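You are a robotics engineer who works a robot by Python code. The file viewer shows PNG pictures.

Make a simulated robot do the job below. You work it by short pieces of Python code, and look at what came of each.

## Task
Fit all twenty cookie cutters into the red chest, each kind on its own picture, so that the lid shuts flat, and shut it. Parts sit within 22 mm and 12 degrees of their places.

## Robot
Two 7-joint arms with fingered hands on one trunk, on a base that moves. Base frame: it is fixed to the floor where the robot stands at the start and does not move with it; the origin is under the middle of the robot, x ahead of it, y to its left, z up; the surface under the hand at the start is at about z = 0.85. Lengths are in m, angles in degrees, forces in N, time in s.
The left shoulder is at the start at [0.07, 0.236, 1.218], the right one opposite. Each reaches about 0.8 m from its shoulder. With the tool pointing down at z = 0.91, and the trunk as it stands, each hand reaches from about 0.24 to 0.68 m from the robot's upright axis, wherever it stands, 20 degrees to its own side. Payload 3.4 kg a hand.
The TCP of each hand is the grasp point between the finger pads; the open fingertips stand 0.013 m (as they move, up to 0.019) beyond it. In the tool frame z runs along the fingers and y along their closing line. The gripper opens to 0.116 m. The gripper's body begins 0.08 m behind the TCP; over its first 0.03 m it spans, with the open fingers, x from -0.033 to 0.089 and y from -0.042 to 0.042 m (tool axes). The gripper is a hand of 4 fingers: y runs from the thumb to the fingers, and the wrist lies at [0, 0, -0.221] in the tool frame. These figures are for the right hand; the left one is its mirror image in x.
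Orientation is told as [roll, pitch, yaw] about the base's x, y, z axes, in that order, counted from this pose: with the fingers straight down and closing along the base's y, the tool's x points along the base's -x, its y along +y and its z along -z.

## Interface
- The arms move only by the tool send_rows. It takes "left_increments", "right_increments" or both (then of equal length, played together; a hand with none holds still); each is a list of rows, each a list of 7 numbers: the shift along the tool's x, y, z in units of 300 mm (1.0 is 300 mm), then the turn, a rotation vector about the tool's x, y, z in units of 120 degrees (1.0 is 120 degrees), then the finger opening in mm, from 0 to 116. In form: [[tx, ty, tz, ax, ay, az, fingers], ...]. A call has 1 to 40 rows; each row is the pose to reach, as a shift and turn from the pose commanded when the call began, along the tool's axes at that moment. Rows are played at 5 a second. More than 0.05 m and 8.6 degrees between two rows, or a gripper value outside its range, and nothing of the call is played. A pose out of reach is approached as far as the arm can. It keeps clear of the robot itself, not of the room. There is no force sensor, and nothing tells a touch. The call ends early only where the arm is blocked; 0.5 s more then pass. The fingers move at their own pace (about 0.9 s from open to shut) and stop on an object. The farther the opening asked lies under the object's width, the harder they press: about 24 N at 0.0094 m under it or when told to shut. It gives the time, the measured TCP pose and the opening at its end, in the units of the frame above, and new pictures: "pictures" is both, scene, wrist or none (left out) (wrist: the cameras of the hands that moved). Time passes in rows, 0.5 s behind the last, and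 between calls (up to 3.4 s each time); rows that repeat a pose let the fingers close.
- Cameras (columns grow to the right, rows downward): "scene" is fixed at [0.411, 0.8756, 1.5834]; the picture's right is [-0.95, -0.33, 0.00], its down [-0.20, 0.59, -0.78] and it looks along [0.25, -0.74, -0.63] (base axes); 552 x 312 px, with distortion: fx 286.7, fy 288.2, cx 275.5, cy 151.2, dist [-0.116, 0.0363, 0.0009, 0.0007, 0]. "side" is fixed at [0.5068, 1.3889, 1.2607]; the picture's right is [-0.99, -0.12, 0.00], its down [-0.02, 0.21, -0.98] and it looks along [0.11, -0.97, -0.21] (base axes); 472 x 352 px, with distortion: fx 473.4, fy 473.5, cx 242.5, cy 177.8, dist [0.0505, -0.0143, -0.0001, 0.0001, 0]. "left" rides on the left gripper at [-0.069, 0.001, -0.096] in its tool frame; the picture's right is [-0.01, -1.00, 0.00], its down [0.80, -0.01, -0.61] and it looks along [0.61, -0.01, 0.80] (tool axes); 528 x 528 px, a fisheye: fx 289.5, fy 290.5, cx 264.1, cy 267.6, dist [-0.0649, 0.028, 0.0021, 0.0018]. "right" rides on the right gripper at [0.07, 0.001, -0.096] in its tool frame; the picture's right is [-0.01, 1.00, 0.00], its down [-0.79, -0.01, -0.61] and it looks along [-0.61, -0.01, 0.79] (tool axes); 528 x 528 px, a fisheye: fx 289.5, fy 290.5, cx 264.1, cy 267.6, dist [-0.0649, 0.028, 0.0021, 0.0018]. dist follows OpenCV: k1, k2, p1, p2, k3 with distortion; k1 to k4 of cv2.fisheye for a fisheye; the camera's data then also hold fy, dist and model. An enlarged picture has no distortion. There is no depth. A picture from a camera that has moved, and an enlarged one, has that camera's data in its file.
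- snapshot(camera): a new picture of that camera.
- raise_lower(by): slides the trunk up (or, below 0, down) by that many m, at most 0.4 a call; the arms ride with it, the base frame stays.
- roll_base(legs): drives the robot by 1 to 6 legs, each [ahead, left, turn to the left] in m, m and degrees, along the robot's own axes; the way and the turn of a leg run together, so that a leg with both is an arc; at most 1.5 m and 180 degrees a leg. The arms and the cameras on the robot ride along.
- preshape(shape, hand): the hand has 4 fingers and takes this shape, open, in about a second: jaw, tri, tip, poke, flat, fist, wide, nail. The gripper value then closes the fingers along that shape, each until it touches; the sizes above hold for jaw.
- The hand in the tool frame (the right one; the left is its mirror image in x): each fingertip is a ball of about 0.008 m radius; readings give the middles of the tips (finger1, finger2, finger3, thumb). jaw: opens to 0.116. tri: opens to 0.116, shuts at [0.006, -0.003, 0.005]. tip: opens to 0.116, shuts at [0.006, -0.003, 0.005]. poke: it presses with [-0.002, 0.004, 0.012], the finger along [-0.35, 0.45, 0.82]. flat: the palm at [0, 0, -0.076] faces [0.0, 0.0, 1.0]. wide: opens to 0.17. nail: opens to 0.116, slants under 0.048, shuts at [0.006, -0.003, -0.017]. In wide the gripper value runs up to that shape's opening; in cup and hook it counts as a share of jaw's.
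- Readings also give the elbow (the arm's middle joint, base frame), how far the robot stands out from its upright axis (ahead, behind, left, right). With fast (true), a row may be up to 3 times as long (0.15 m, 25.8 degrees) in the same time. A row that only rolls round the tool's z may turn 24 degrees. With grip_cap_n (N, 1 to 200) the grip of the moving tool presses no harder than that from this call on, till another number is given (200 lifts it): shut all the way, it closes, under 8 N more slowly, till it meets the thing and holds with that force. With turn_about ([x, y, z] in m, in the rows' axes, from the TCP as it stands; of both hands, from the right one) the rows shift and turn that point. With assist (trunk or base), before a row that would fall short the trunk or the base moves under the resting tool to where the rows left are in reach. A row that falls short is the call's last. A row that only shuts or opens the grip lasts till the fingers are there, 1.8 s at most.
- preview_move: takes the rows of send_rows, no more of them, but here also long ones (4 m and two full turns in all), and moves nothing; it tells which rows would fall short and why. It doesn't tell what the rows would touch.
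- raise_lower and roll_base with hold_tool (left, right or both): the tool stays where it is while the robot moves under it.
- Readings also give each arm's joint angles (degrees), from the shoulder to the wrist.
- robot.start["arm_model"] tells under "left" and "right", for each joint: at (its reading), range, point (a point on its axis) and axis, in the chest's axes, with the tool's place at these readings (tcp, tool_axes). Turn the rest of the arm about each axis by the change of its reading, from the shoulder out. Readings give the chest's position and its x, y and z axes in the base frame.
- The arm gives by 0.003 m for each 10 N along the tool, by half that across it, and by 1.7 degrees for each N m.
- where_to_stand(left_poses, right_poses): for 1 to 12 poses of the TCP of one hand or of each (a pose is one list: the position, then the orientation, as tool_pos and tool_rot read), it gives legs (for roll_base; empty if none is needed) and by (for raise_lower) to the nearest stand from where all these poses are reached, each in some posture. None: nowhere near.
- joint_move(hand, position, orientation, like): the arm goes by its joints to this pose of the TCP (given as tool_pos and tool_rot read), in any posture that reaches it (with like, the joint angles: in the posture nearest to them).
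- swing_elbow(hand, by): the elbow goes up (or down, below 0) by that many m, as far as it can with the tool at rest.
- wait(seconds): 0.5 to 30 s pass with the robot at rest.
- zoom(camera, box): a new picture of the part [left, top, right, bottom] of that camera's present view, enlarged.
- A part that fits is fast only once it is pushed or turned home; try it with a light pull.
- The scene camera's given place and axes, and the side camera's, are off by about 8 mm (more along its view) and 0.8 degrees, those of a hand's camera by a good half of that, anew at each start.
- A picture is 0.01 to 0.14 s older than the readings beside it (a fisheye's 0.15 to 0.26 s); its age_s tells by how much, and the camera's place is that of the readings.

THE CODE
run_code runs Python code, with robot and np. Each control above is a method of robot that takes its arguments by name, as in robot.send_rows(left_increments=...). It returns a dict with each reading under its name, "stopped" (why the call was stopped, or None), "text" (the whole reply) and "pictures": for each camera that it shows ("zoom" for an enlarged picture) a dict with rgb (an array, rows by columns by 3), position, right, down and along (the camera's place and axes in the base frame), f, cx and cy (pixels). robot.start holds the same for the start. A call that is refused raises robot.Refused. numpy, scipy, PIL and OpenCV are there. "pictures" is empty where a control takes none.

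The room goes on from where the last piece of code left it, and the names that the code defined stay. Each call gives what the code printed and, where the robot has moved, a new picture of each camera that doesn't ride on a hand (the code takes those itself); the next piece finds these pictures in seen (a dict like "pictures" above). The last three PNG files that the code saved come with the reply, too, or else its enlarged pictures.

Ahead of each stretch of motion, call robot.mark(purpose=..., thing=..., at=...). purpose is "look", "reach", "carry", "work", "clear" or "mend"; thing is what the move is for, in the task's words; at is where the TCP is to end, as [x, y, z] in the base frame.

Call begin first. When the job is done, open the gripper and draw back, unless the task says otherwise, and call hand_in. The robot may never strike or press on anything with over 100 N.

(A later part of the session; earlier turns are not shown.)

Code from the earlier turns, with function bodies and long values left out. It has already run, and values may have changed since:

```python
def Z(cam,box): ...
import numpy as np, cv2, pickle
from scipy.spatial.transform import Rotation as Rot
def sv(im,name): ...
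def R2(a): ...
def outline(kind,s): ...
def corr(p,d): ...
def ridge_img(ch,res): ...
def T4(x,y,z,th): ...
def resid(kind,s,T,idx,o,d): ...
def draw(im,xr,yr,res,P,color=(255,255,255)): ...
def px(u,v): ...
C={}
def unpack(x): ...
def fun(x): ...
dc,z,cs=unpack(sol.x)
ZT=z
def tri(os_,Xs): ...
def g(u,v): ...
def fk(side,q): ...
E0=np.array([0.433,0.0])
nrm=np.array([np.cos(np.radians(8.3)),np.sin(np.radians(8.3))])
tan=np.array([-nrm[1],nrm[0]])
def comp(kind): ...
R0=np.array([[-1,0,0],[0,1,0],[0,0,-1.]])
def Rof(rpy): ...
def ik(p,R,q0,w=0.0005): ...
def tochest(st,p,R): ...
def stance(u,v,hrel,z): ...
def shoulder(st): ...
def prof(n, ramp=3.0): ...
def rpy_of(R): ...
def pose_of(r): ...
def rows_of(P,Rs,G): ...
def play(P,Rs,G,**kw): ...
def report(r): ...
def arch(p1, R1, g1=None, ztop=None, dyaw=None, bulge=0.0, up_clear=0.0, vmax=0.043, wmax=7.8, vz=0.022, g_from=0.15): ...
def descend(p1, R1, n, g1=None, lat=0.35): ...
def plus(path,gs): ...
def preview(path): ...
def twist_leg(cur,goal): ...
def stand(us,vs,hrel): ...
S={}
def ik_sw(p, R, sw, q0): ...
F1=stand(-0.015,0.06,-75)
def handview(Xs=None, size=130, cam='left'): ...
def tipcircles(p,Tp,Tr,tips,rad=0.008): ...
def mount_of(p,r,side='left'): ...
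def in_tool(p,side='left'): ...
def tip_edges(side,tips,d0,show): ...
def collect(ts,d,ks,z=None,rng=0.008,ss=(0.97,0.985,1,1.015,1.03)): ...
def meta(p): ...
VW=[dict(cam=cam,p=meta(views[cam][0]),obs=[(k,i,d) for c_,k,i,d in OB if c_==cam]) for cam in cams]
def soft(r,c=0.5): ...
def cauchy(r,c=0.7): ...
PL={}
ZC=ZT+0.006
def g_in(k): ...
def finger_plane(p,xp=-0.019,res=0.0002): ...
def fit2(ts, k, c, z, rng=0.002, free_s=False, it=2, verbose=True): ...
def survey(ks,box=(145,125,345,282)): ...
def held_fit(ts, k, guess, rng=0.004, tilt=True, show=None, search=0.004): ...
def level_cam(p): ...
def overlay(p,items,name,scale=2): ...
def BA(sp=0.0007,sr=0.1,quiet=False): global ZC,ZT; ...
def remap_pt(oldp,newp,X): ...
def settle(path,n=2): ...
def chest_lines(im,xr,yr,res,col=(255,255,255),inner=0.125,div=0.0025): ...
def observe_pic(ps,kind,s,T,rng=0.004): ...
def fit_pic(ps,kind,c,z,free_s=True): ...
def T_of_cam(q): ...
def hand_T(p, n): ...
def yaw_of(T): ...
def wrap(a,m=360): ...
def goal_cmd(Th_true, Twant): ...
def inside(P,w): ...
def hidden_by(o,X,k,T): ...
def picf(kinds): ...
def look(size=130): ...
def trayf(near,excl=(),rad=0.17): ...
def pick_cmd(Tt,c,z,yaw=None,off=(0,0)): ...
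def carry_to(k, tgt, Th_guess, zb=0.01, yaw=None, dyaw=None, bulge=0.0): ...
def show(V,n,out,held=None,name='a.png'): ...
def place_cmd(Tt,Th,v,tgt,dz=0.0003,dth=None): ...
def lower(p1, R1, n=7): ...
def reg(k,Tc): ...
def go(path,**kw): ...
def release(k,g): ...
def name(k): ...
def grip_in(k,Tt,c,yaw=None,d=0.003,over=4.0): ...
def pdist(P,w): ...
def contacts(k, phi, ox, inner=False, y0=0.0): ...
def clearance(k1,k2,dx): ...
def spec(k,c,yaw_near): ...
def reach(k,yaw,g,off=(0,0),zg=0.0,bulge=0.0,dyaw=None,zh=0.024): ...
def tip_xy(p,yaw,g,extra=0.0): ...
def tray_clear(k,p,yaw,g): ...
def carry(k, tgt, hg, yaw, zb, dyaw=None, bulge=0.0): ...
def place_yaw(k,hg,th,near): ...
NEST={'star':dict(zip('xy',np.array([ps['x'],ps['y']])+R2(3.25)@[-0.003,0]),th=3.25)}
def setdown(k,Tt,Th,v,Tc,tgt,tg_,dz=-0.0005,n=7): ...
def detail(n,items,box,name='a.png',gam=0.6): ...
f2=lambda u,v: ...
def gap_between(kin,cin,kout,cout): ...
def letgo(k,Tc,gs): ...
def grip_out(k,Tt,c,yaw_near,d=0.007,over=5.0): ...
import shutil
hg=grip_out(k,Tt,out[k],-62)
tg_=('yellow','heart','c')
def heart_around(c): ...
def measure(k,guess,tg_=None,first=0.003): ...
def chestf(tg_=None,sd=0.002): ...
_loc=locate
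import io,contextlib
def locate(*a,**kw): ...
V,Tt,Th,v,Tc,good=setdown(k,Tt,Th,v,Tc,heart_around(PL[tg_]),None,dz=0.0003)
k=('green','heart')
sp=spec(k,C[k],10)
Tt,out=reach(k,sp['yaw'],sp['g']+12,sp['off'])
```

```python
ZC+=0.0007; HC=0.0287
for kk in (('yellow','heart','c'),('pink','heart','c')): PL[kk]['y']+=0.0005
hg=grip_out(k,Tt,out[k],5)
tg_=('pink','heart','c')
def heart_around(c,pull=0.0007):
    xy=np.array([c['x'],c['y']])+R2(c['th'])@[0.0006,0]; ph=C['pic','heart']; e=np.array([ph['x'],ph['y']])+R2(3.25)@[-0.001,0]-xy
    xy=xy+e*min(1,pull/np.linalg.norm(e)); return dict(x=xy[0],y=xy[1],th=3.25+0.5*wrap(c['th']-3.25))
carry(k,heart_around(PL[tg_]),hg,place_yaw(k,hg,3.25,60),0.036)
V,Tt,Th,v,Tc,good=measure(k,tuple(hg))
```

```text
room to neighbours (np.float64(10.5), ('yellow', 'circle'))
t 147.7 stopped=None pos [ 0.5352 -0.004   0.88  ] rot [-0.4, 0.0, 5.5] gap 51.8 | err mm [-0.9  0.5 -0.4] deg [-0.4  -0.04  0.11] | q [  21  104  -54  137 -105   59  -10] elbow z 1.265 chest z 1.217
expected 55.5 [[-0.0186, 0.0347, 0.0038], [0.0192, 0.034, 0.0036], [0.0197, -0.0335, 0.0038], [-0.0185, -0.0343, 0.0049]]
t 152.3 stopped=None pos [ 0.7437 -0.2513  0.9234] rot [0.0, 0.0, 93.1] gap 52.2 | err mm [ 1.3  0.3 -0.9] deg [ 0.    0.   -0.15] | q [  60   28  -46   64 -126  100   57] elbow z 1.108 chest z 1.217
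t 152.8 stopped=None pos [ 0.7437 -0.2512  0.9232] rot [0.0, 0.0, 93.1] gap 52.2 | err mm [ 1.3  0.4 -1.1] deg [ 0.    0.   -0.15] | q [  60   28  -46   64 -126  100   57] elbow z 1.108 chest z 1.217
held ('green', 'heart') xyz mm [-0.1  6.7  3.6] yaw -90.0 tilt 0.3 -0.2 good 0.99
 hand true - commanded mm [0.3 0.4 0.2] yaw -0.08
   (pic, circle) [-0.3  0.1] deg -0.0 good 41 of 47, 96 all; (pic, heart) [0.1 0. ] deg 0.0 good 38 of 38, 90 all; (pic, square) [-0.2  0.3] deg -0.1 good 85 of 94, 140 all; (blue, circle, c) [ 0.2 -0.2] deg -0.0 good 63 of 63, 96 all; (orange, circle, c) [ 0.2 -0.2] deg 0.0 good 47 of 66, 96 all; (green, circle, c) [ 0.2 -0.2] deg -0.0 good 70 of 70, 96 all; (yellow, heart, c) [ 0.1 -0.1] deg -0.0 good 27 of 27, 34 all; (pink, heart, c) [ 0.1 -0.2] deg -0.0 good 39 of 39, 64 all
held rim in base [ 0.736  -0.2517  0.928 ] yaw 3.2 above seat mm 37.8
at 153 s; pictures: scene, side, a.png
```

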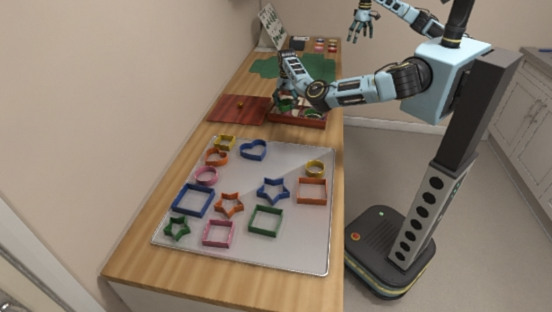

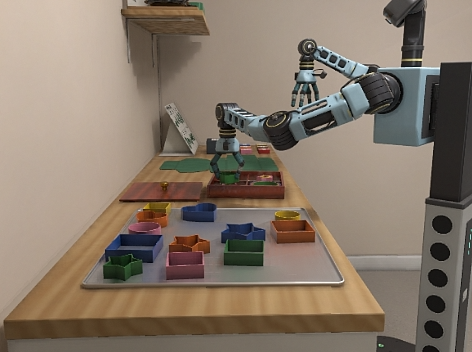

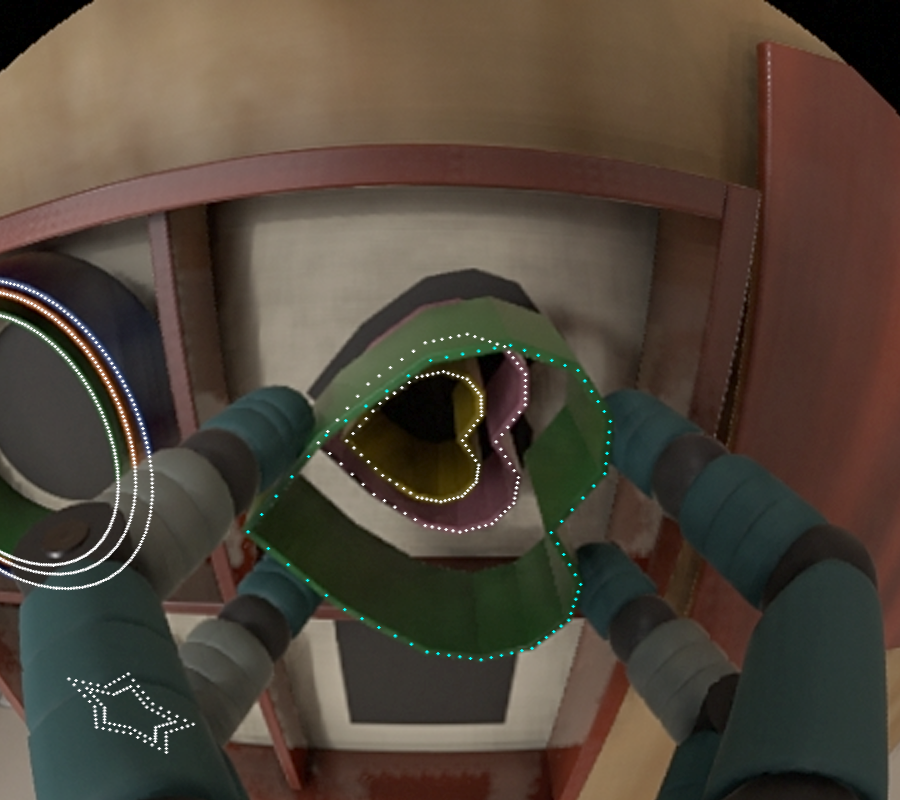

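```python
V,Tt,Th,v,Tc,good=setdown(k,Tt,Th,v,Tc,heart_around(PL[tg_]),None,dz=-0.0002)
assert abs(Tc[2,3]-ZC)<0.0025
letgo(k,Tc,[58,65])
go(descend(S['p']+[0,0,0.06],S['R'],4))
def base_now():
    r=S['r']; A=np.array(r['chest axes']); h=np.degrees(np.arctan2(A[1,0],A[0,0])); return np.r_[np.array(r['chest position'][:2])-R2(h)@[0.004,0.001],h]
def path_room(cur,leg):
    out=[]
    for t in np.linspace(0,1,21):
        th=np.radians(leg[2]*t); Vv=np.eye(2) if abs(th)<1e-6 else np.array([[np.sin(th),-(1-np.cos(th))],[1-np.cos(th),np.sin(th)]])/th
        xy=cur[:2]+R2(cur[2])@Vv@(np.array(leg[:2])*t); h=np.radians(cur[2]+leg[2]*t-8.3)
        out.append(-((xy-E0)@nrm+0.09*(abs(np.cos(h))+abs(np.sin(h)))+0.13))
    return np.round(out,3)
F0=stand(-0.02,0.205,-75); cur=base_now(); leg=twist_leg(cur,F0); print(cur,S['r']['robot x, y, heading'],F0,leg,path_room(cur,leg))
```

```text
move mm [ -0.2  -0.3 -38. ] turn 0.23
t 154.5 stopped=None pos [ 0.7422 -0.252   0.8872] rot [0.0, 0.2, 93.6] gap 52.2 | err mm [-0.1 -0.1  0.9] deg [-0.2  -0.01  0.12] | q [  57   27  -48   61 -127   95   57] elbow z 1.094 chest z 1.217
t 155.0 stopped=None pos [ 0.7421 -0.252   0.8871] rot [0.0, 0.2, 93.6] gap 52.2 | err mm [-0.2 -0.1  0.8] deg [-0.2  -0.01  0.12] | q [  57   27  -48   61 -128   95   57] elbow z 1.094 chest z 1.217
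held ('green', 'heart') xyz mm [-0.   6.8  4. ] yaw -89.7 tilt -0.2 -0.4 good 1.00
 hand true - commanded mm [-0.2  0.5  1.1] yaw 0.21
   (pic, circle) [-0.1  0.2] deg -0.0 good 33 of 36, 96 all; (pic, square) [-0.2  0.2] deg -0.1 good 81 of 93, 140 all; (blue, circle, c) [ 0.1 -0.3] deg 0.0 good 52 of 53, 96 all; (orange, circle, c) [ 0.1 -0.2] deg -0.0 good 38 of 52, 96 all; (green, circle, c) [ 0.1 -0.3] deg 0.0 good 54 of 54, 96 all; (yellow, heart, c) [ 0.1 -0.1] deg -0.0 good 18 of 18, 34 all; (pink, heart, c) [ 0.1 -0.1] deg -0.0 good 22 of 22, 64 all
held rim in base [ 0.7353 -0.2519  0.8913] yaw 3.9 above seat mm 1.1
off target mm [-0.5  0.1] deg 0.5
t 156.2 stopped=None pos [ 0.7426 -0.2513  0.8861] rot [0.0, 0.2, 93.6] gap 63.5 | err mm [ 0.3  0.6 -0.2] deg [-0.2  -0.01  0.12] | q [  57   27  -48   61 -127   95   56] elbow z 1.098 chest z 1.217
 hand true - commanded mm [-0.2  0.3 -0.5] yaw 0.17
   (pic, circle) [-0.1  0.1] deg -0.0 good 32 of 38, 96 all; (pic, square) [-0.3  0.3] deg -0.1 good 75 of 93, 140 all; (blue, circle, c) [ 0.3 -0.4] deg -0.0 good 50 of 52, 96 all; (orange, circle, c) [ 0.3 -0.3] deg -0.0 good 40 of 51, 96 all; (green, circle, c) [ 0.4 -0.4] deg 0.0 good 52 of 53, 96 all; (yellow, heart, c) [ 0.1 -0. ] deg 0.0 good 34 of 34, 34 all; (pink, heart, c) [ 0.  -0.1] deg 0.1 good 64 of 64, 64 all; (green, heart, c) [ 0.  -0.7] deg -0.0 good 91 of 92, 92 all
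rests at 0.7354 -0.2526 3.9
t 157.5 stopped=None pos [ 0.742  -0.2515  0.9459] rot [0.0, 0.1, 93.8] gap 63.7 | err mm [-0.3  0.4 -0.4] deg [-0.1  -0.01  0.32] | q [  62   29  -47   65 -125  103   58] elbow z 1.119 chest z 1.217
[ 0.10635567 -0.15908493 32.34550723] [0.1069, -0.1467, -32.3] [  0.13877939   0.17182662 -66.7       ] [-0.07584760929211326, 0.3701206566611494, -99.0455072315835] [0.097 0.112 0.126 0.14  0.152 0.162 0.157 0.152 0.146 0.139 0.131 0.122
 0.113 0.103 0.093 0.082 0.072 0.06  0.049 0.038 0.026]
at 158 s; pictures: scene, side, a.png, b.png
```

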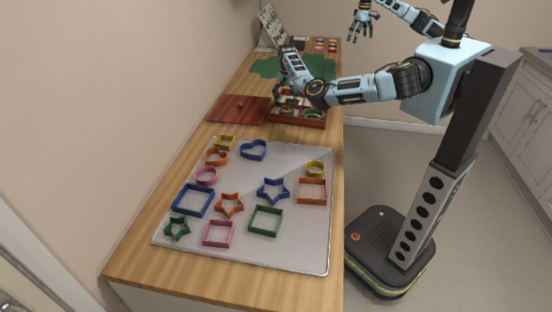

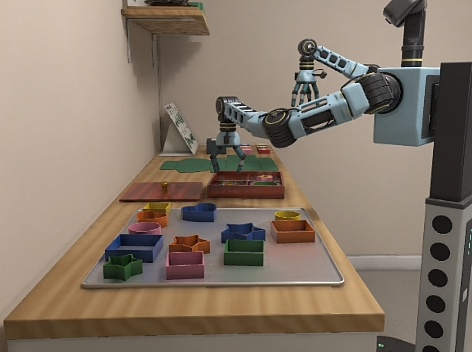

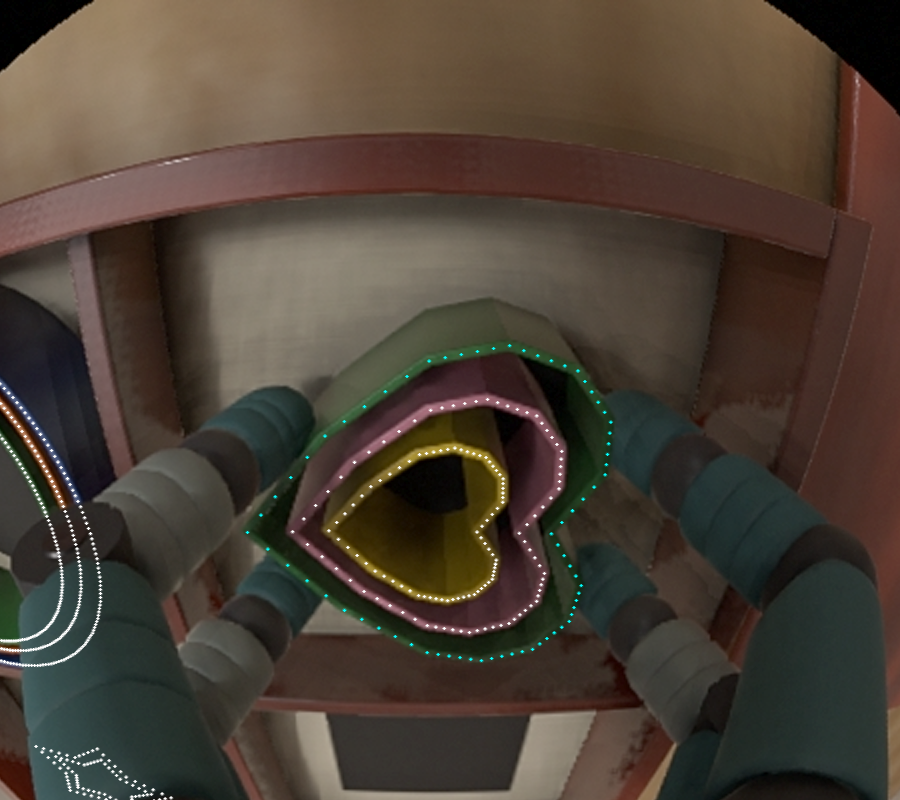

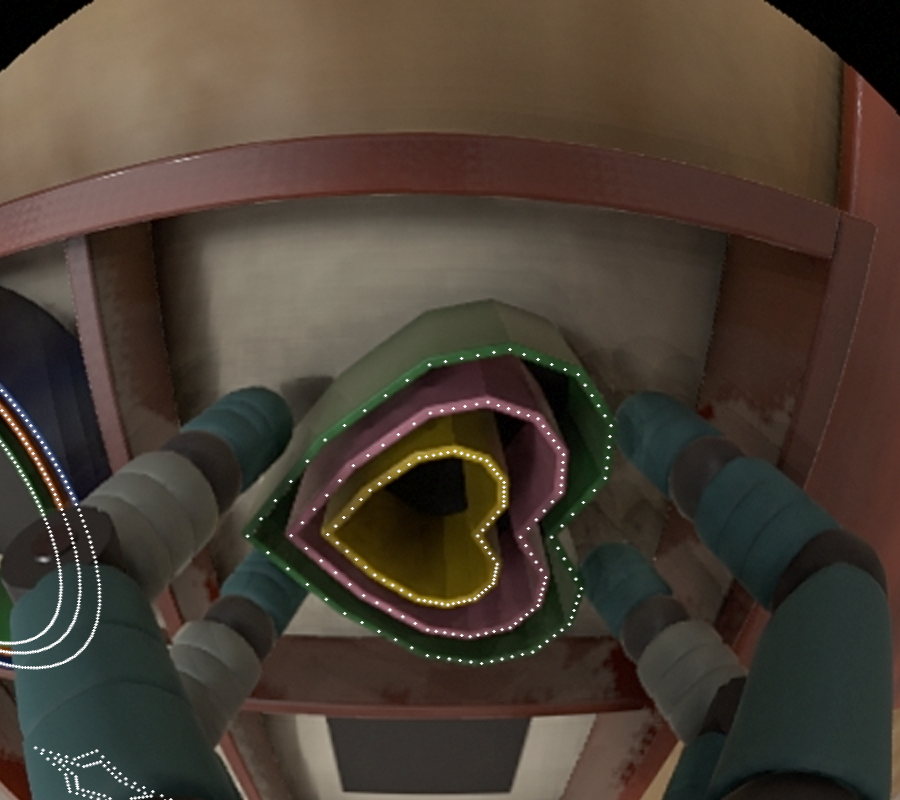

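```python
def base_now():
    r=S['r']; A=np.array(r['chest axes']); h=np.degrees(np.arctan2(A[0,1],A[0,0])); return np.r_[np.array(r['chest position'][:2])-R2(h)@[0.004,0.001],h]
def drive(goal):
    cur=base_now(); leg=twist_leg(cur,goal); room=path_room(cur,leg); print('leg',np.round(leg,3),'least room',room.min()); assert room.min()>0.015
    r=robot.roll_base(legs=[leg]); S['r']=r; new=base_now(); Rz=Rot.from_euler('z',new[2]-cur[2],degrees=True).as_matrix()
    S['p']=Rz@(S['p']-np.r_[cur[:2],0])+np.r_[new[:2],0]; S['R']=Rz@S['R']
    sh=new[:2]+R2(new[2])@[0.071,0.236]-E0; print('base',new.round(3),'off goal',(new-goal).round(3),'shoulder u,v',round(sh@nrm,3),round(sh@tan,3),'room',path_room(new,[0,0,0])[0]); report(r)
    p,R=pose_of(r); S['p'][:2]=(S['p'][:2]+p[:2])/2
k=('green','star'); c=C[k]
robot.mark(purpose='reach',thing=name(k),at=[c['x'],c['y'],ZT])
drive(F0)
sp=spec(k,C[k],60); print(sp)
Tt,out=reach(k,sp['yaw'],sp['g']+12,sp['off'])
```

```text
leg [ -0.23    0.241 -34.354] least room 0.026
base [  0.138   0.17  -66.783] off goal [-0.001 -0.001 -0.083] shoulder u,v -0.021 0.203 room 0.027
t 160.4 stopped=None pos [ 0.606  -0.2688  0.9458] rot [0.1, 0.1, 59.2] gap 63.7 | err mm [-2.4  1.2 -0.5] deg [-0.03  0.14  0.16] | q [  62   29  -47   65 -125  103   58] elbow z 1.116 chest z 1.218
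{'g': np.float64(52.799999999996814), 'yaw': np.float64(62.53973375586543), 'off': array([-0.00532399,  0.0027668 ]), 'phi': -90, 'mid': np.float64(0.006000000000000172)}
t 166.2 stopped=None pos [0.8548 0.4873 0.9031] rot [0.2, 0.1, 62.7] gap 63.7 | err mm [-2.6  1.1 -4.3] deg [0.   0.22 0.16] | q [  66  113 -123   42  -39   65  -46] elbow z 1.237 chest z 1.218
t 166.7 stopped=None pos [0.8547 0.4874 0.9032] rot [0.2, 0.1, 62.7] gap 63.7 | err mm [-2.7  1.2 -4.2] deg [0.   0.22 0.16] | q [  66  113 -123   42  -39   65  -46] elbow z 1.237 chest z 1.218
 hand true - commanded mm [-4.8  0.5 -3.5] yaw 0.15
   (green, star) [ 0.3 -0.1] deg -0.0 good 99 of 100, 110 all; (blue, square) [ 0.3 -0.3] deg -0.4 good 96 of 101, 204 all; (pink, square) [-0.3  0.3] deg -0.1 good 45 of 47, 144 all
[[-0.0186, 0.0398, 0.0038], [0.0193, 0.0399, 0.0039], [0.0194, -0.04, 0.004], [-0.0189, -0.0407, 0.0048]]
at 167 s; pictures: scene, side, a.png
```

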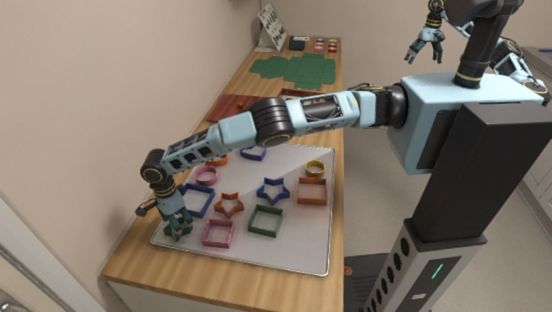

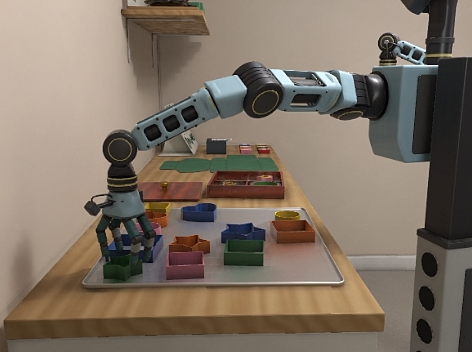

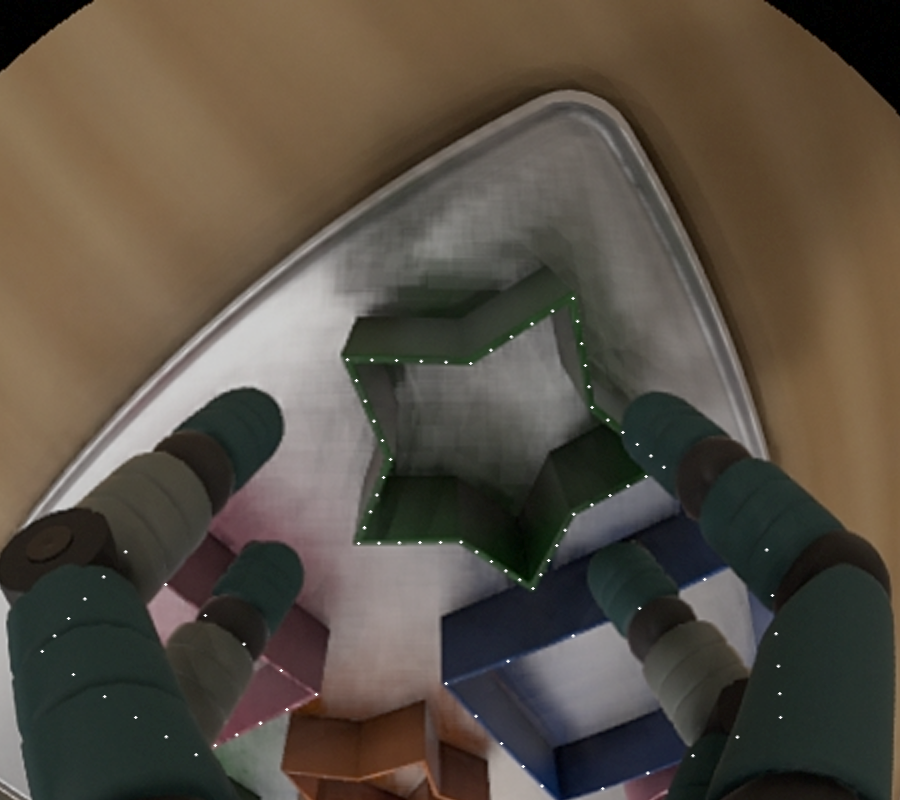

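```python
hg=grip_out(k,Tt,out[k],60)
tg_=('pink','star','c')
robot.mark(purpose='carry',thing=name(k),at=[PL[tg_]['x'],PL[tg_]['y'],ZC-0.002])
go(descend(S['p']+[0,0,0.062],S['R'],5))
F1=stand(-0.018,0.068,-75); drive(F1)
V=handview(None,130); Th,v,good=held_fit(V,k,tuple(hg))
overlay(V[-1],[(corr(level_cam(V[-1]),dc['left']),k,Th,(0,255,255))],'a.png')
```

```text
room to neighbours (np.float64(16.4), ('blue', 'square'))
t 169.0 stopped=None pos [0.8583 0.4866 0.8839] rot [0.2, 0.1, 62.7] gap 47.5 | err mm [-4.2  1.  -1.1] deg [0.   0.22 0.32] | q [  75  108 -134   36  -35   64  -49] elbow z 1.217 chest z 1.218
expected 52.8 [[-0.0194, 0.0319, 0.0049], [0.0186, 0.0322, 0.0051], [0.0192, -0.0323, 0.0055], [-0.019, -0.0318, 0.0042]]
Traceback (most recent call last):
  File "code58", line 1, in <module>
    hg=grip_out(k,Tt,out[k],60)
  File "code51", line 5, in grip_out
    LEFT.remove(k); assert S['g']+0.8<r['left_finger_gap']*1000<sp['g']+3
                           ^^^^^^^^^^^^^^^^^^^^^^^^^^^^^^^^^^^^^^^^^^^^^^
AssertionError
at 169 s; pictures: scene, side
```

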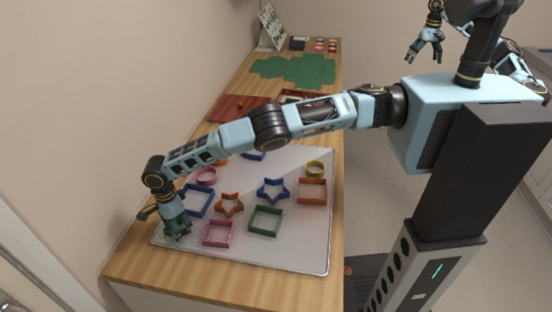

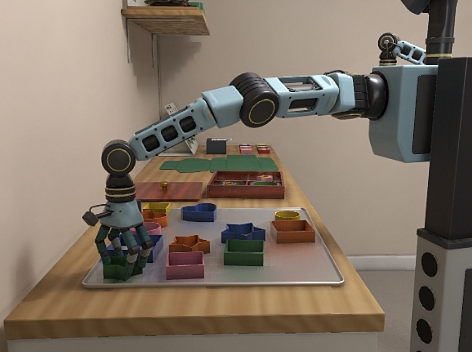

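```python
V=handview(None,130); Th,v,good=held_fit(V,k,(0,-0.006,0.002,-90))
im=overlay(V[-1],[(corr(level_cam(V[-1]),dc['left']),k,Th,(0,255,255))],None); sv(im[200:800,200:900],'a.png')
z_=Z('left',[170,160,380,370]); im=(255*(z_['rgb']/255.)**0.6).astype(np.uint8); sv(cv2.resize(im,None,fx=2,fy=2,interpolation=cv2.INTER_CUBIC),'b.png')
P=outline('star',C[k]['s'])@Th[:2,:2].T+Th[:2,3]
tips=np.array(S['r']['left_fingertips'])[:,:2]*[-1,1]; print((pdist(P,tips)[0]*1000).round(1))
```

```text
held ('green', 'star') xyz mm [-0.4 -6.   0.2] yaw -90.0 tilt -0.2 0.0 good 0.94
[5.3 6.2 6.7 6.5]
at 169 s; pictures: a.png, b.png
```

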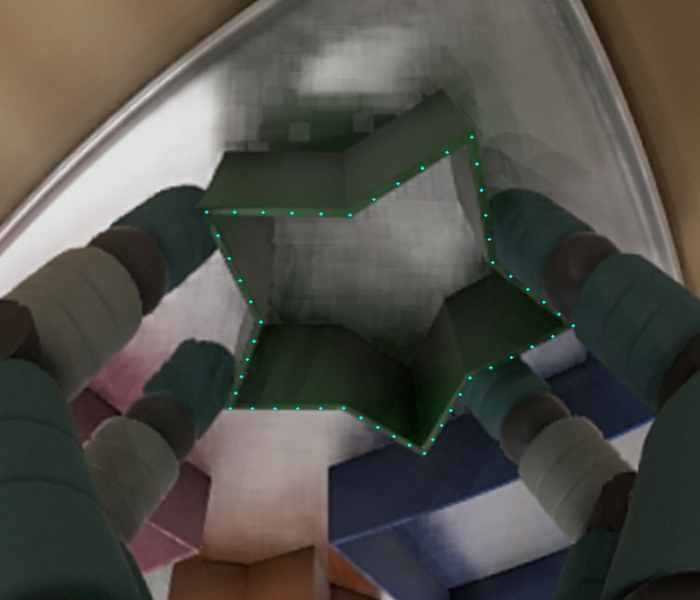

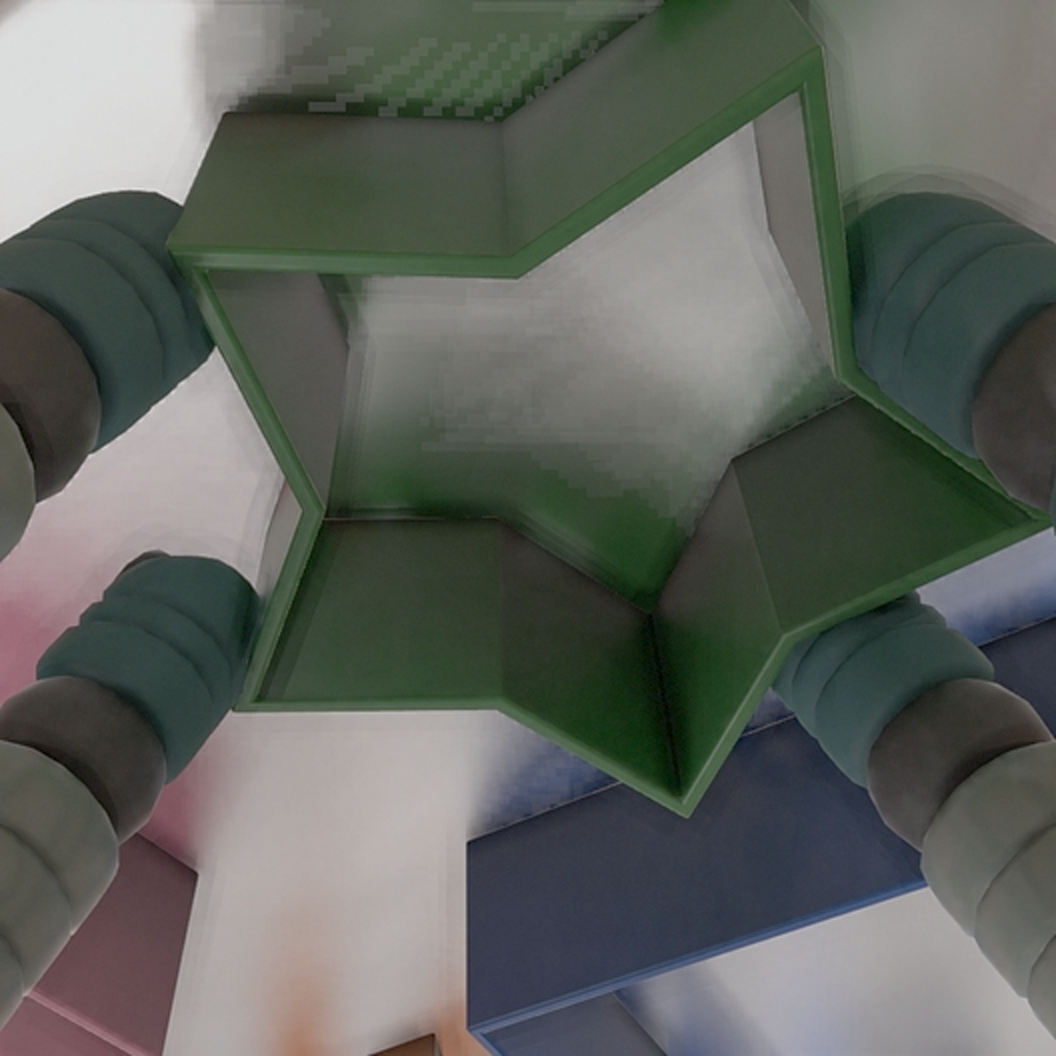

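```python
r=play([S['p']],[S['R']],[43.3]); print(r['left_fingertips'])
assert r['left_finger_gap']*1000>44.3
hg=np.array([0,-0.006,0.0005,-90]); tg_=('pink','star','c')
robot.mark(purpose='carry',thing=name(k),at=[PL[tg_]['x'],PL[tg_]['y'],ZC-0.002])
go(descend(S['p']+[0,0,0.062],S['R'],5))
V=handview(None,130); Th,v,good=held_fit(V,k,tuple(hg)); assert good>0.6 and abs(v[2])<0.004
F1=stand(-0.018,0.068,-75); drive(F1)
V=handview(None,130); Th,v,good=held_fit(V,k,tuple(hg))
overlay(V[-1],[(corr(level_cam(V[-1]),dc['left']),k,Th,(0,255,255))],'a.png')
```

```text
t 169.5 stopped=None pos [0.8583 0.4866 0.8839] rot [0.2, 0.1, 62.7] gap 47.5 | err mm [-4.2  1.  -1.1] deg [0.   0.22 0.32] | q [  75  108 -134   36  -35   64  -49] elbow z 1.217 chest z 1.218
[[-0.0189, 0.0319, 0.0037], [0.0187, 0.0315, 0.004], [0.0191, -0.0306, 0.0032], [-0.0187, -0.0312, 0.0039]]
t 171.0 stopped=None pos [0.8582 0.4857 0.946 ] rot [0.2, 0.1, 62.7] gap 47.5 | err mm [-4.3  0.1 -1. ] deg [0.   0.22 0.32] | q [  58  115 -112   43  -40   69  -45] elbow z 1.257 chest z 1.218
held ('green', 'star') xyz mm [-0.3 -6.1  0.4] yaw -90.0 tilt -0.4 0.2 good 0.84
leg [ 0.136 -0.033  0.091] least room 0.024
base [ 1.5900e-01  3.7000e-02 -6.6565e+01] off goal [-0.002  0.     0.135] shoulder u,v -0.02 0.069 room 0.026
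t 173.1 stopped=None pos [0.8799 0.3521 0.9462] rot [0.2, 0.1, 62.8] gap 47.5 | err mm [-2.4  1.1 -0.8] deg [0.   0.22 0.2 ] | q [  58  115 -112   43  -40   69  -45] elbow z 1.257 chest z 1.216
held ('green', 'star') xyz mm [-0.4 -6.1  0.4] yaw -90.0 tilt 0.0 -0.2 good 0.90
at 173 s; pictures: scene, side, a.png
```

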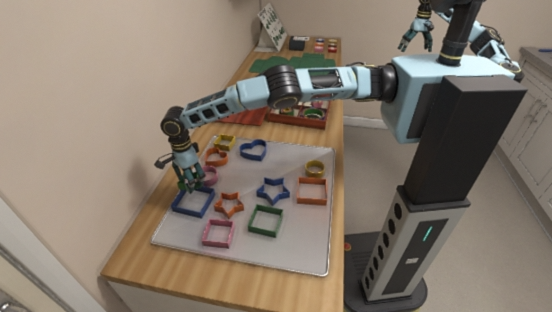

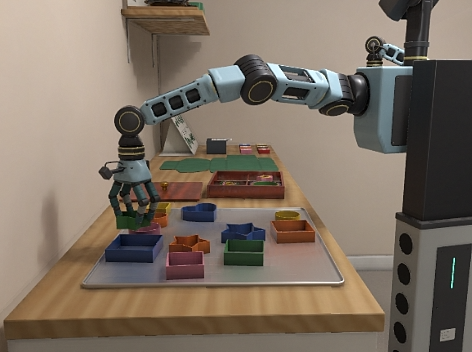

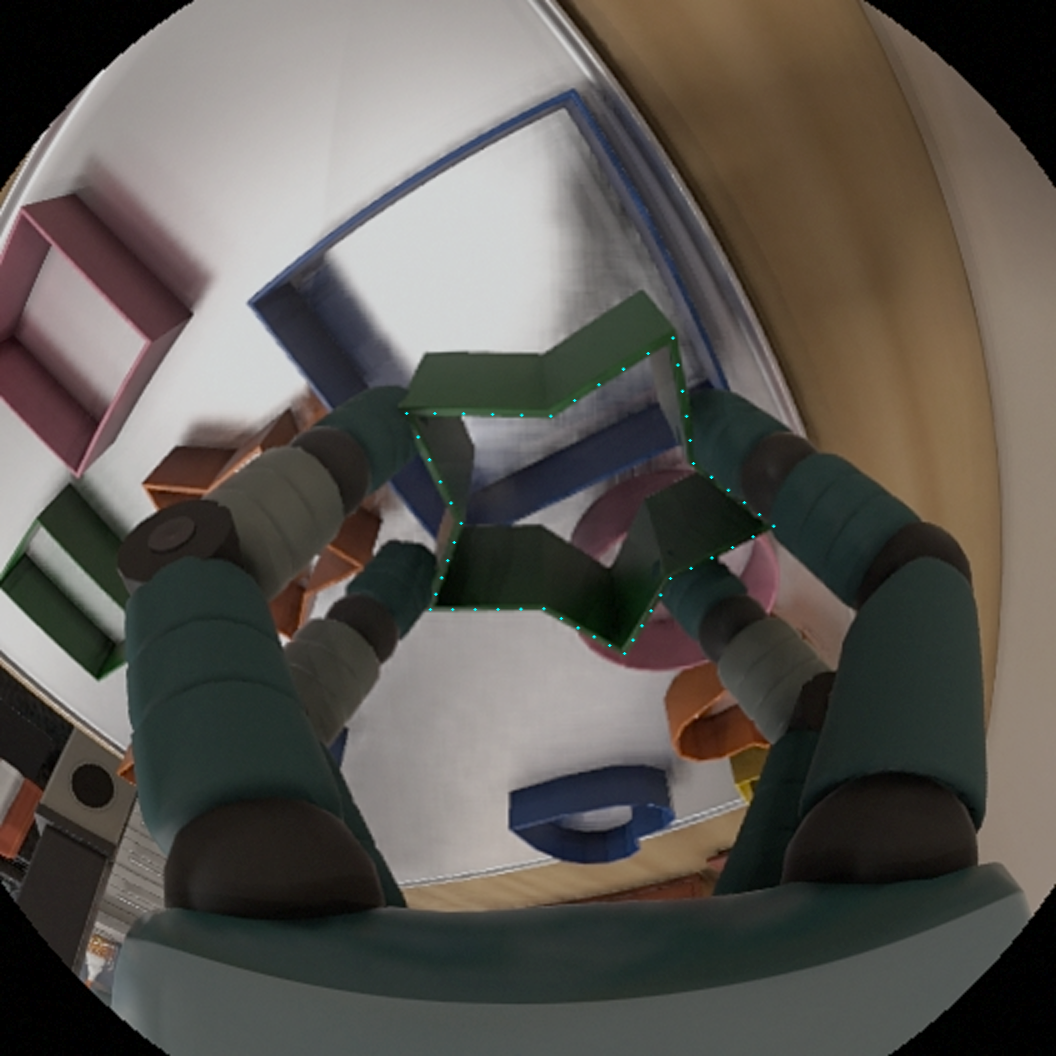

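```python
S['p']+=np.array([-0.001,0.0005,0])
def star_around(c,turn=1.5,pull=0.0005):
    xy=np.array([c['x'],c['y']]); e=np.array([NEST['star']['x'],NEST['star']['y']])-xy; xy=xy+e*min(1,pull/np.linalg.norm(e))
    d=wrap(3.25-c['th'],72); return dict(x=xy[0],y=xy[1],th=3.25-d+np.clip(d,-turn,turn))
tgt=star_around(PL[tg_]); print(tgt,gap_between(tg_,PL[tg_],k,tgt))
hg=v[:4].copy()
carry(k,tgt,hg,place_yaw(k,hg,tgt['th'],30),0.037)
V,Tt,Th,v,Tc,good=measure(k,tuple(hg))
```

```text
{'x': np.float64(0.6168916113131071), 'y': np.float64(-0.3862274568158196), 'th': np.float64(0.5574117211371856)} 1.8741744003218583
t 178.7 stopped=None pos [ 0.6181 -0.383   0.9256] rot [0.2, 0.1, 18.9] gap 47.4 | err mm [ 2.8 -2.7 -1.3] deg [0.16 0.16 0.34] | q [  57   33  -47   74 -123  102   22] elbow z 1.101 chest z 1.217
t 179.2 stopped=None pos [ 0.6183 -0.3817  0.9251] rot [0.2, 0.1, 18.9] gap 47.4 | err mm [ 3.  -1.4 -1.8] deg [0.16 0.16 0.34] | q [  57   33  -47   74 -123  102   22] elbow z 1.101 chest z 1.217
held ('green', 'star') xyz mm [-0.1 -6.3  0.2] yaw -89.9 tilt 0.0 -0.0 good 0.85
 hand true - commanded mm [ 2.7 -2.3 -2. ] yaw 0.40
   (pic, circle) [-0.3 -0.1] deg 0.0 good 55 of 58, 96 all; (pic, square) [-0.4  0. ] deg -0.0 good 78 of 78, 140 all; (blue, circle, c) [ 0.4 -0. ] deg -0.0 good 83 of 84, 96 all; (orange, circle, c) [0.5 0.2] deg 0.0 good 88 of 96, 96 all; (green, circle, c) [ 0.4 -0. ] deg 0.0 good 96 of 96, 96 all; (yellow, star, c) [ 0.1 -0.2] deg 0.1 good 29 of 30, 50 all; (pink, star, c) [ 0.1 -0.1] deg -0.0 good 41 of 44, 80 all; (green, heart, c) [0.  0.2] deg -0.1 good 5 of 8, 92 all
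held rim in base [ 0.62   -0.3886  0.925 ] yaw -70.9 above seat mm 34.8
at 179 s; pictures: scene, side, a.png
```

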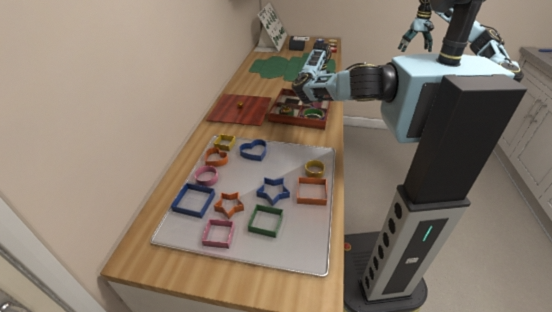

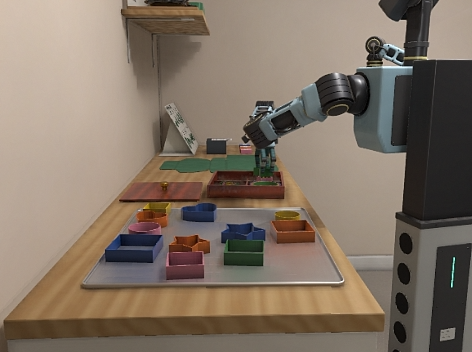

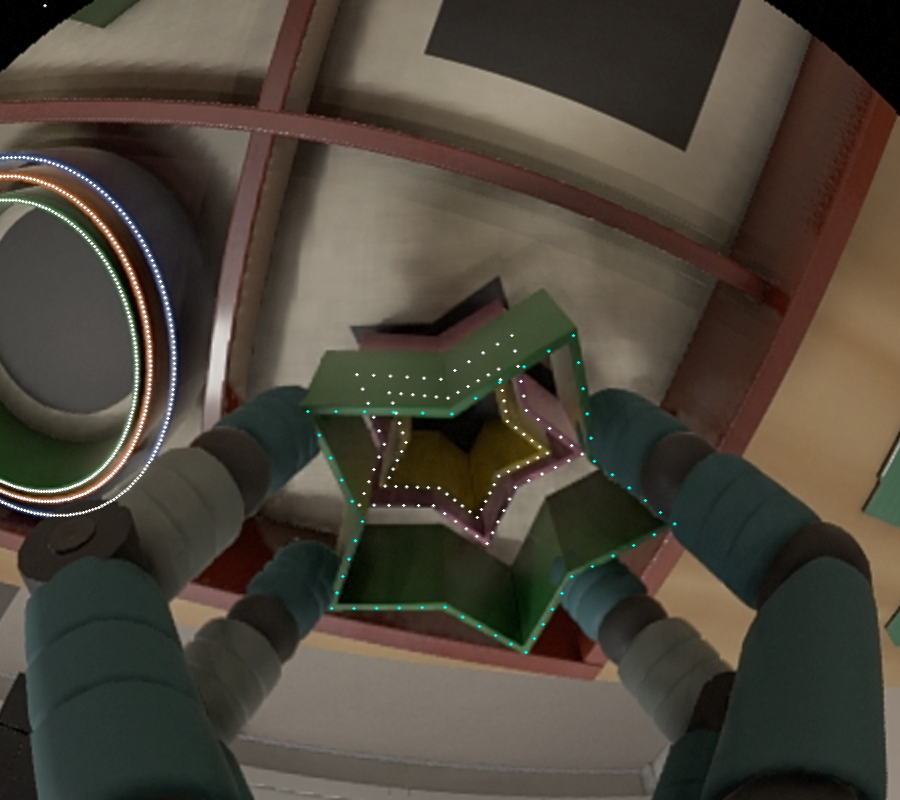

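```python
def anchor(Tt):
    dy=wrap(yaw_of(Tt)-yaw_of(S['R']@R0.T)); S['R']=Rot.from_euler('z',dy*0.8,degrees=True).as_matrix()@S['R']; S['p']=Tt[:3,3].copy()
anchor(Tt)
def lower(p1,R1,n=7):
    p0,Ra=S['p'],S['R']; rv=Rot.from_matrix(R1@Ra.T).as_rotvec()
    s=list(np.interp(np.arange(1,n+1)/n,[0,1/7,2/7,3/7,4/7,5/7,6/7,1],[0,0.04,0.15,0.33,0.56,0.78,0.94,1])); a=list(np.clip(np.arange(1,n+1)*0.7,0,1))
    if np.linalg.norm((p1-p0)[:2])>0.002: s=[0.01]+s; a=[0.65]+[1.0]*n
    return [np.r_[p0[:2]+(p1-p0)[:2]*ai,p0[2]+(p1-p0)[2]*si] for si,ai in zip(s,a)],[Rot.from_rotvec(rv*ai).as_matrix()@Ra for ai in a],[S['g']]*len(s)
tgt=star_around(PL[tg_],turn=0.7,pull=0.0002); print(tgt,gap_between(tg_,PL[tg_],k,tgt))
V,Tt,Th,v,Tc,good=setdown(k,Tt,Th,v,Tc,tgt,None,dz=0.0)
```

```text
{'x': np.float64(0.6165920434154116), 'y': np.float64(-0.386211361019153), 'th': np.float64(-0.24258827886281442)} 2.539225098950305
move mm [ -3.3   2.5 -34.8] turn -1.34
t 182.1 stopped=None pos [ 0.6152 -0.3793  0.89  ] rot [0.1, 0.3, 17.3] gap 47.4 | err mm [ 0.4  0.8 -0.1] deg [ 0.01  0.32 -0.24] | q [  54   33  -49   73 -124   98   20] elbow z 1.093 chest z 1.217
t 182.6 stopped=None pos [ 0.6156 -0.3792  0.8901] rot [0.2, 0.3, 17.3] gap 47.4 | err mm [0.8 0.9 0. ] deg [ 0.1   0.35 -0.24] | q [  54   33  -49   73 -124   98   20] elbow z 1.093 chest z 1.217
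held ('green', 'star') xyz mm [ 0.1 -6.3  0.3] yaw -89.9 tilt -0.0 -0.0 good 0.89
 hand true - commanded mm [0.5 1.4 0.2] yaw -0.09
   (pic, circle) [-0.3 -0.2] deg 0.0 good 51 of 53, 96 all; (pic, square) [-0.2  0.1] deg 0.0 good 58 of 58, 140 all; (blue, circle, c) [0.3 0.1] deg -0.0 good 54 of 54, 96 all; (orange, circle, c) [0.3 0.2] deg 0.0 good 56 of 61, 96 all; (green, circle, c) [0.3 0.1] deg -0.0 good 73 of 73, 96 all; (yellow, star, c) [ 0.1 -0.2] deg -0.0 good 20 of 20, 50 all; (pink, star, c) [ 0.1 -0.1] deg -0.0 good 24 of 24, 80 all
held rim in base [ 0.6173 -0.3848  0.8906] yaw -72.5 above seat mm 0.4
off target mm [0.7 1.5] deg -0.2
at 183 s; pictures: scene, side, a.png
```

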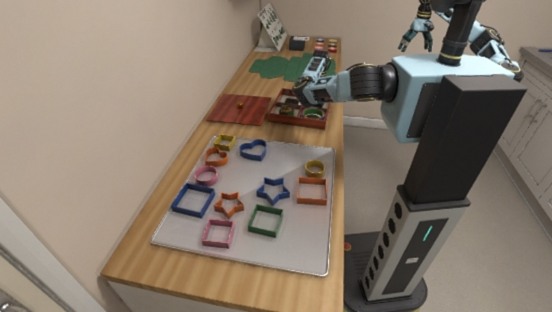

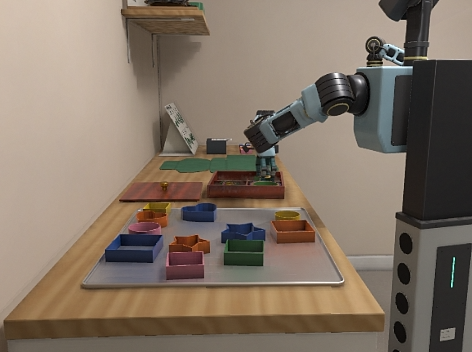

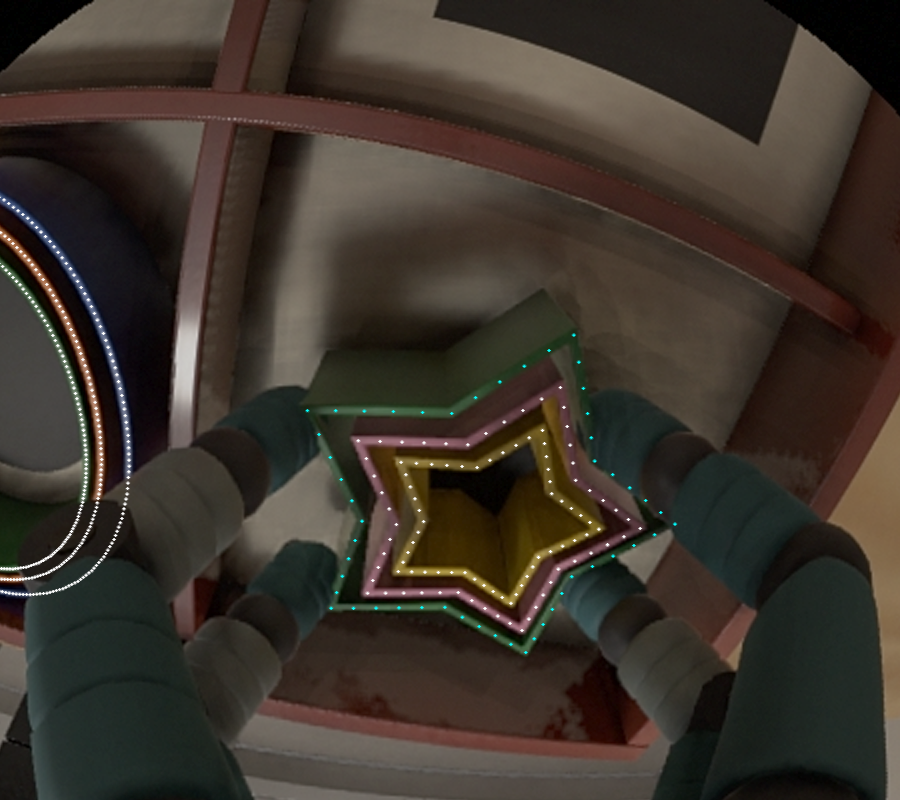

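```python
letgo(k,Tc,[51,62])
k=('orange','star'); sp=spec(k,C[k],20); print(sp,tray_clear(k,np.r_[np.array([C[k]['x'],C[k]['y']])+sp['off'],0],sp['yaw'],sp['g']+10))
Tt,out=reach(k,sp['yaw'],sp['g']+10,sp['off'],bulge=-0.04)
```

```text
t 183.5 stopped=None pos [ 0.6156 -0.3793  0.8902] rot [0.2, 0.3, 17.3] gap 61.3 | err mm [0.8 0.8 0.1] deg [ 0.1   0.35 -0.24] | q [  54   33  -49   73 -124   98   20] elbow z 1.093 chest z 1.217
 hand true - commanded mm [0.7 1.1 0.1] yaw -0.06
   (pic, circle) [-0.2 -0.2] deg -0.0 good 50 of 53, 96 all; (pic, square) [-0.2  0.1] deg -0.0 good 59 of 59, 140 all; (blue, circle, c) [0.4 0. ] deg 0.0 good 51 of 52, 96 all; (orange, circle, c) [0.3 0.1] deg -0.0 good 52 of 58, 96 all; (green, circle, c) [0.4 0. ] deg 0.0 good 71 of 72, 96 all; (yellow, star, c) [ 0.3 -0.3] deg 0.1 good 50 of 50, 50 all; (pink, star, c) [ 0.2 -0.3] deg 0.2 good 80 of 80, 80 all; (green, star, c) [ 0.1 -0.3] deg 0.1 good 110 of 110, 110 all
rests at 0.6174 -0.385 -72.4
{'g': np.float64(66.99999999999721), 'yaw': np.float64(21.321883960014134), 'off': array([ 0.00152715, -0.00391252]), 'phi': 90, 'mid': np.float64(-0.00420000000000012)} (np.float64(17.7), ('pink', 'square'))
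t 189.4 stopped=None pos [0.7542 0.3426 0.906 ] rot [0.2, 0.1, 21.1] gap 74.8 | err mm [ 1.   0.3 -1.4] deg [ 0.15  0.17 -0.22] | q [  58  141 -115   88  -56   50  -74] elbow z 1.310 chest z 1.219
t 189.9 stopped=None pos [0.7541 0.3426 0.906 ] rot [0.2, 0.1, 21.1] gap 74.8 | err mm [ 0.9  0.3 -1.4] deg [ 0.15  0.17 -0.22] | q [  58  141 -115   88  -56   50  -74] elbow z 1.310 chest z 1.219
 hand true - commanded mm [ 0.8  0.4 -0.1] yaw -0.22
   (blue, square) [ 0.1 -0. ] deg 0.1 good 105 of 105, 204 all; (pink, circle) [ 0.1 -0.1] deg 0.0 good 46 of 47, 96 all; (pink, square) [-0.2 -0.1] deg -0.3 good 118 of 118, 144 all; (orange, star) [ 0.1 -0.2] deg 0.1 good 137 of 137, 140 all; (green, square) [0.1 0.1] deg 0.2 good 54 of 75, 164 all; (blue, star) [-0.1  0.1] deg 0.0 good 120 of 127, 170 all
[[-0.0187, 0.0461, 0.0046], [0.0191, 0.0457, 0.004], [0.0192, -0.0462, 0.0037], [-0.0181, -0.0464, 0.0037]]
at 190 s; pictures: scene, side, b.png, a.png
```

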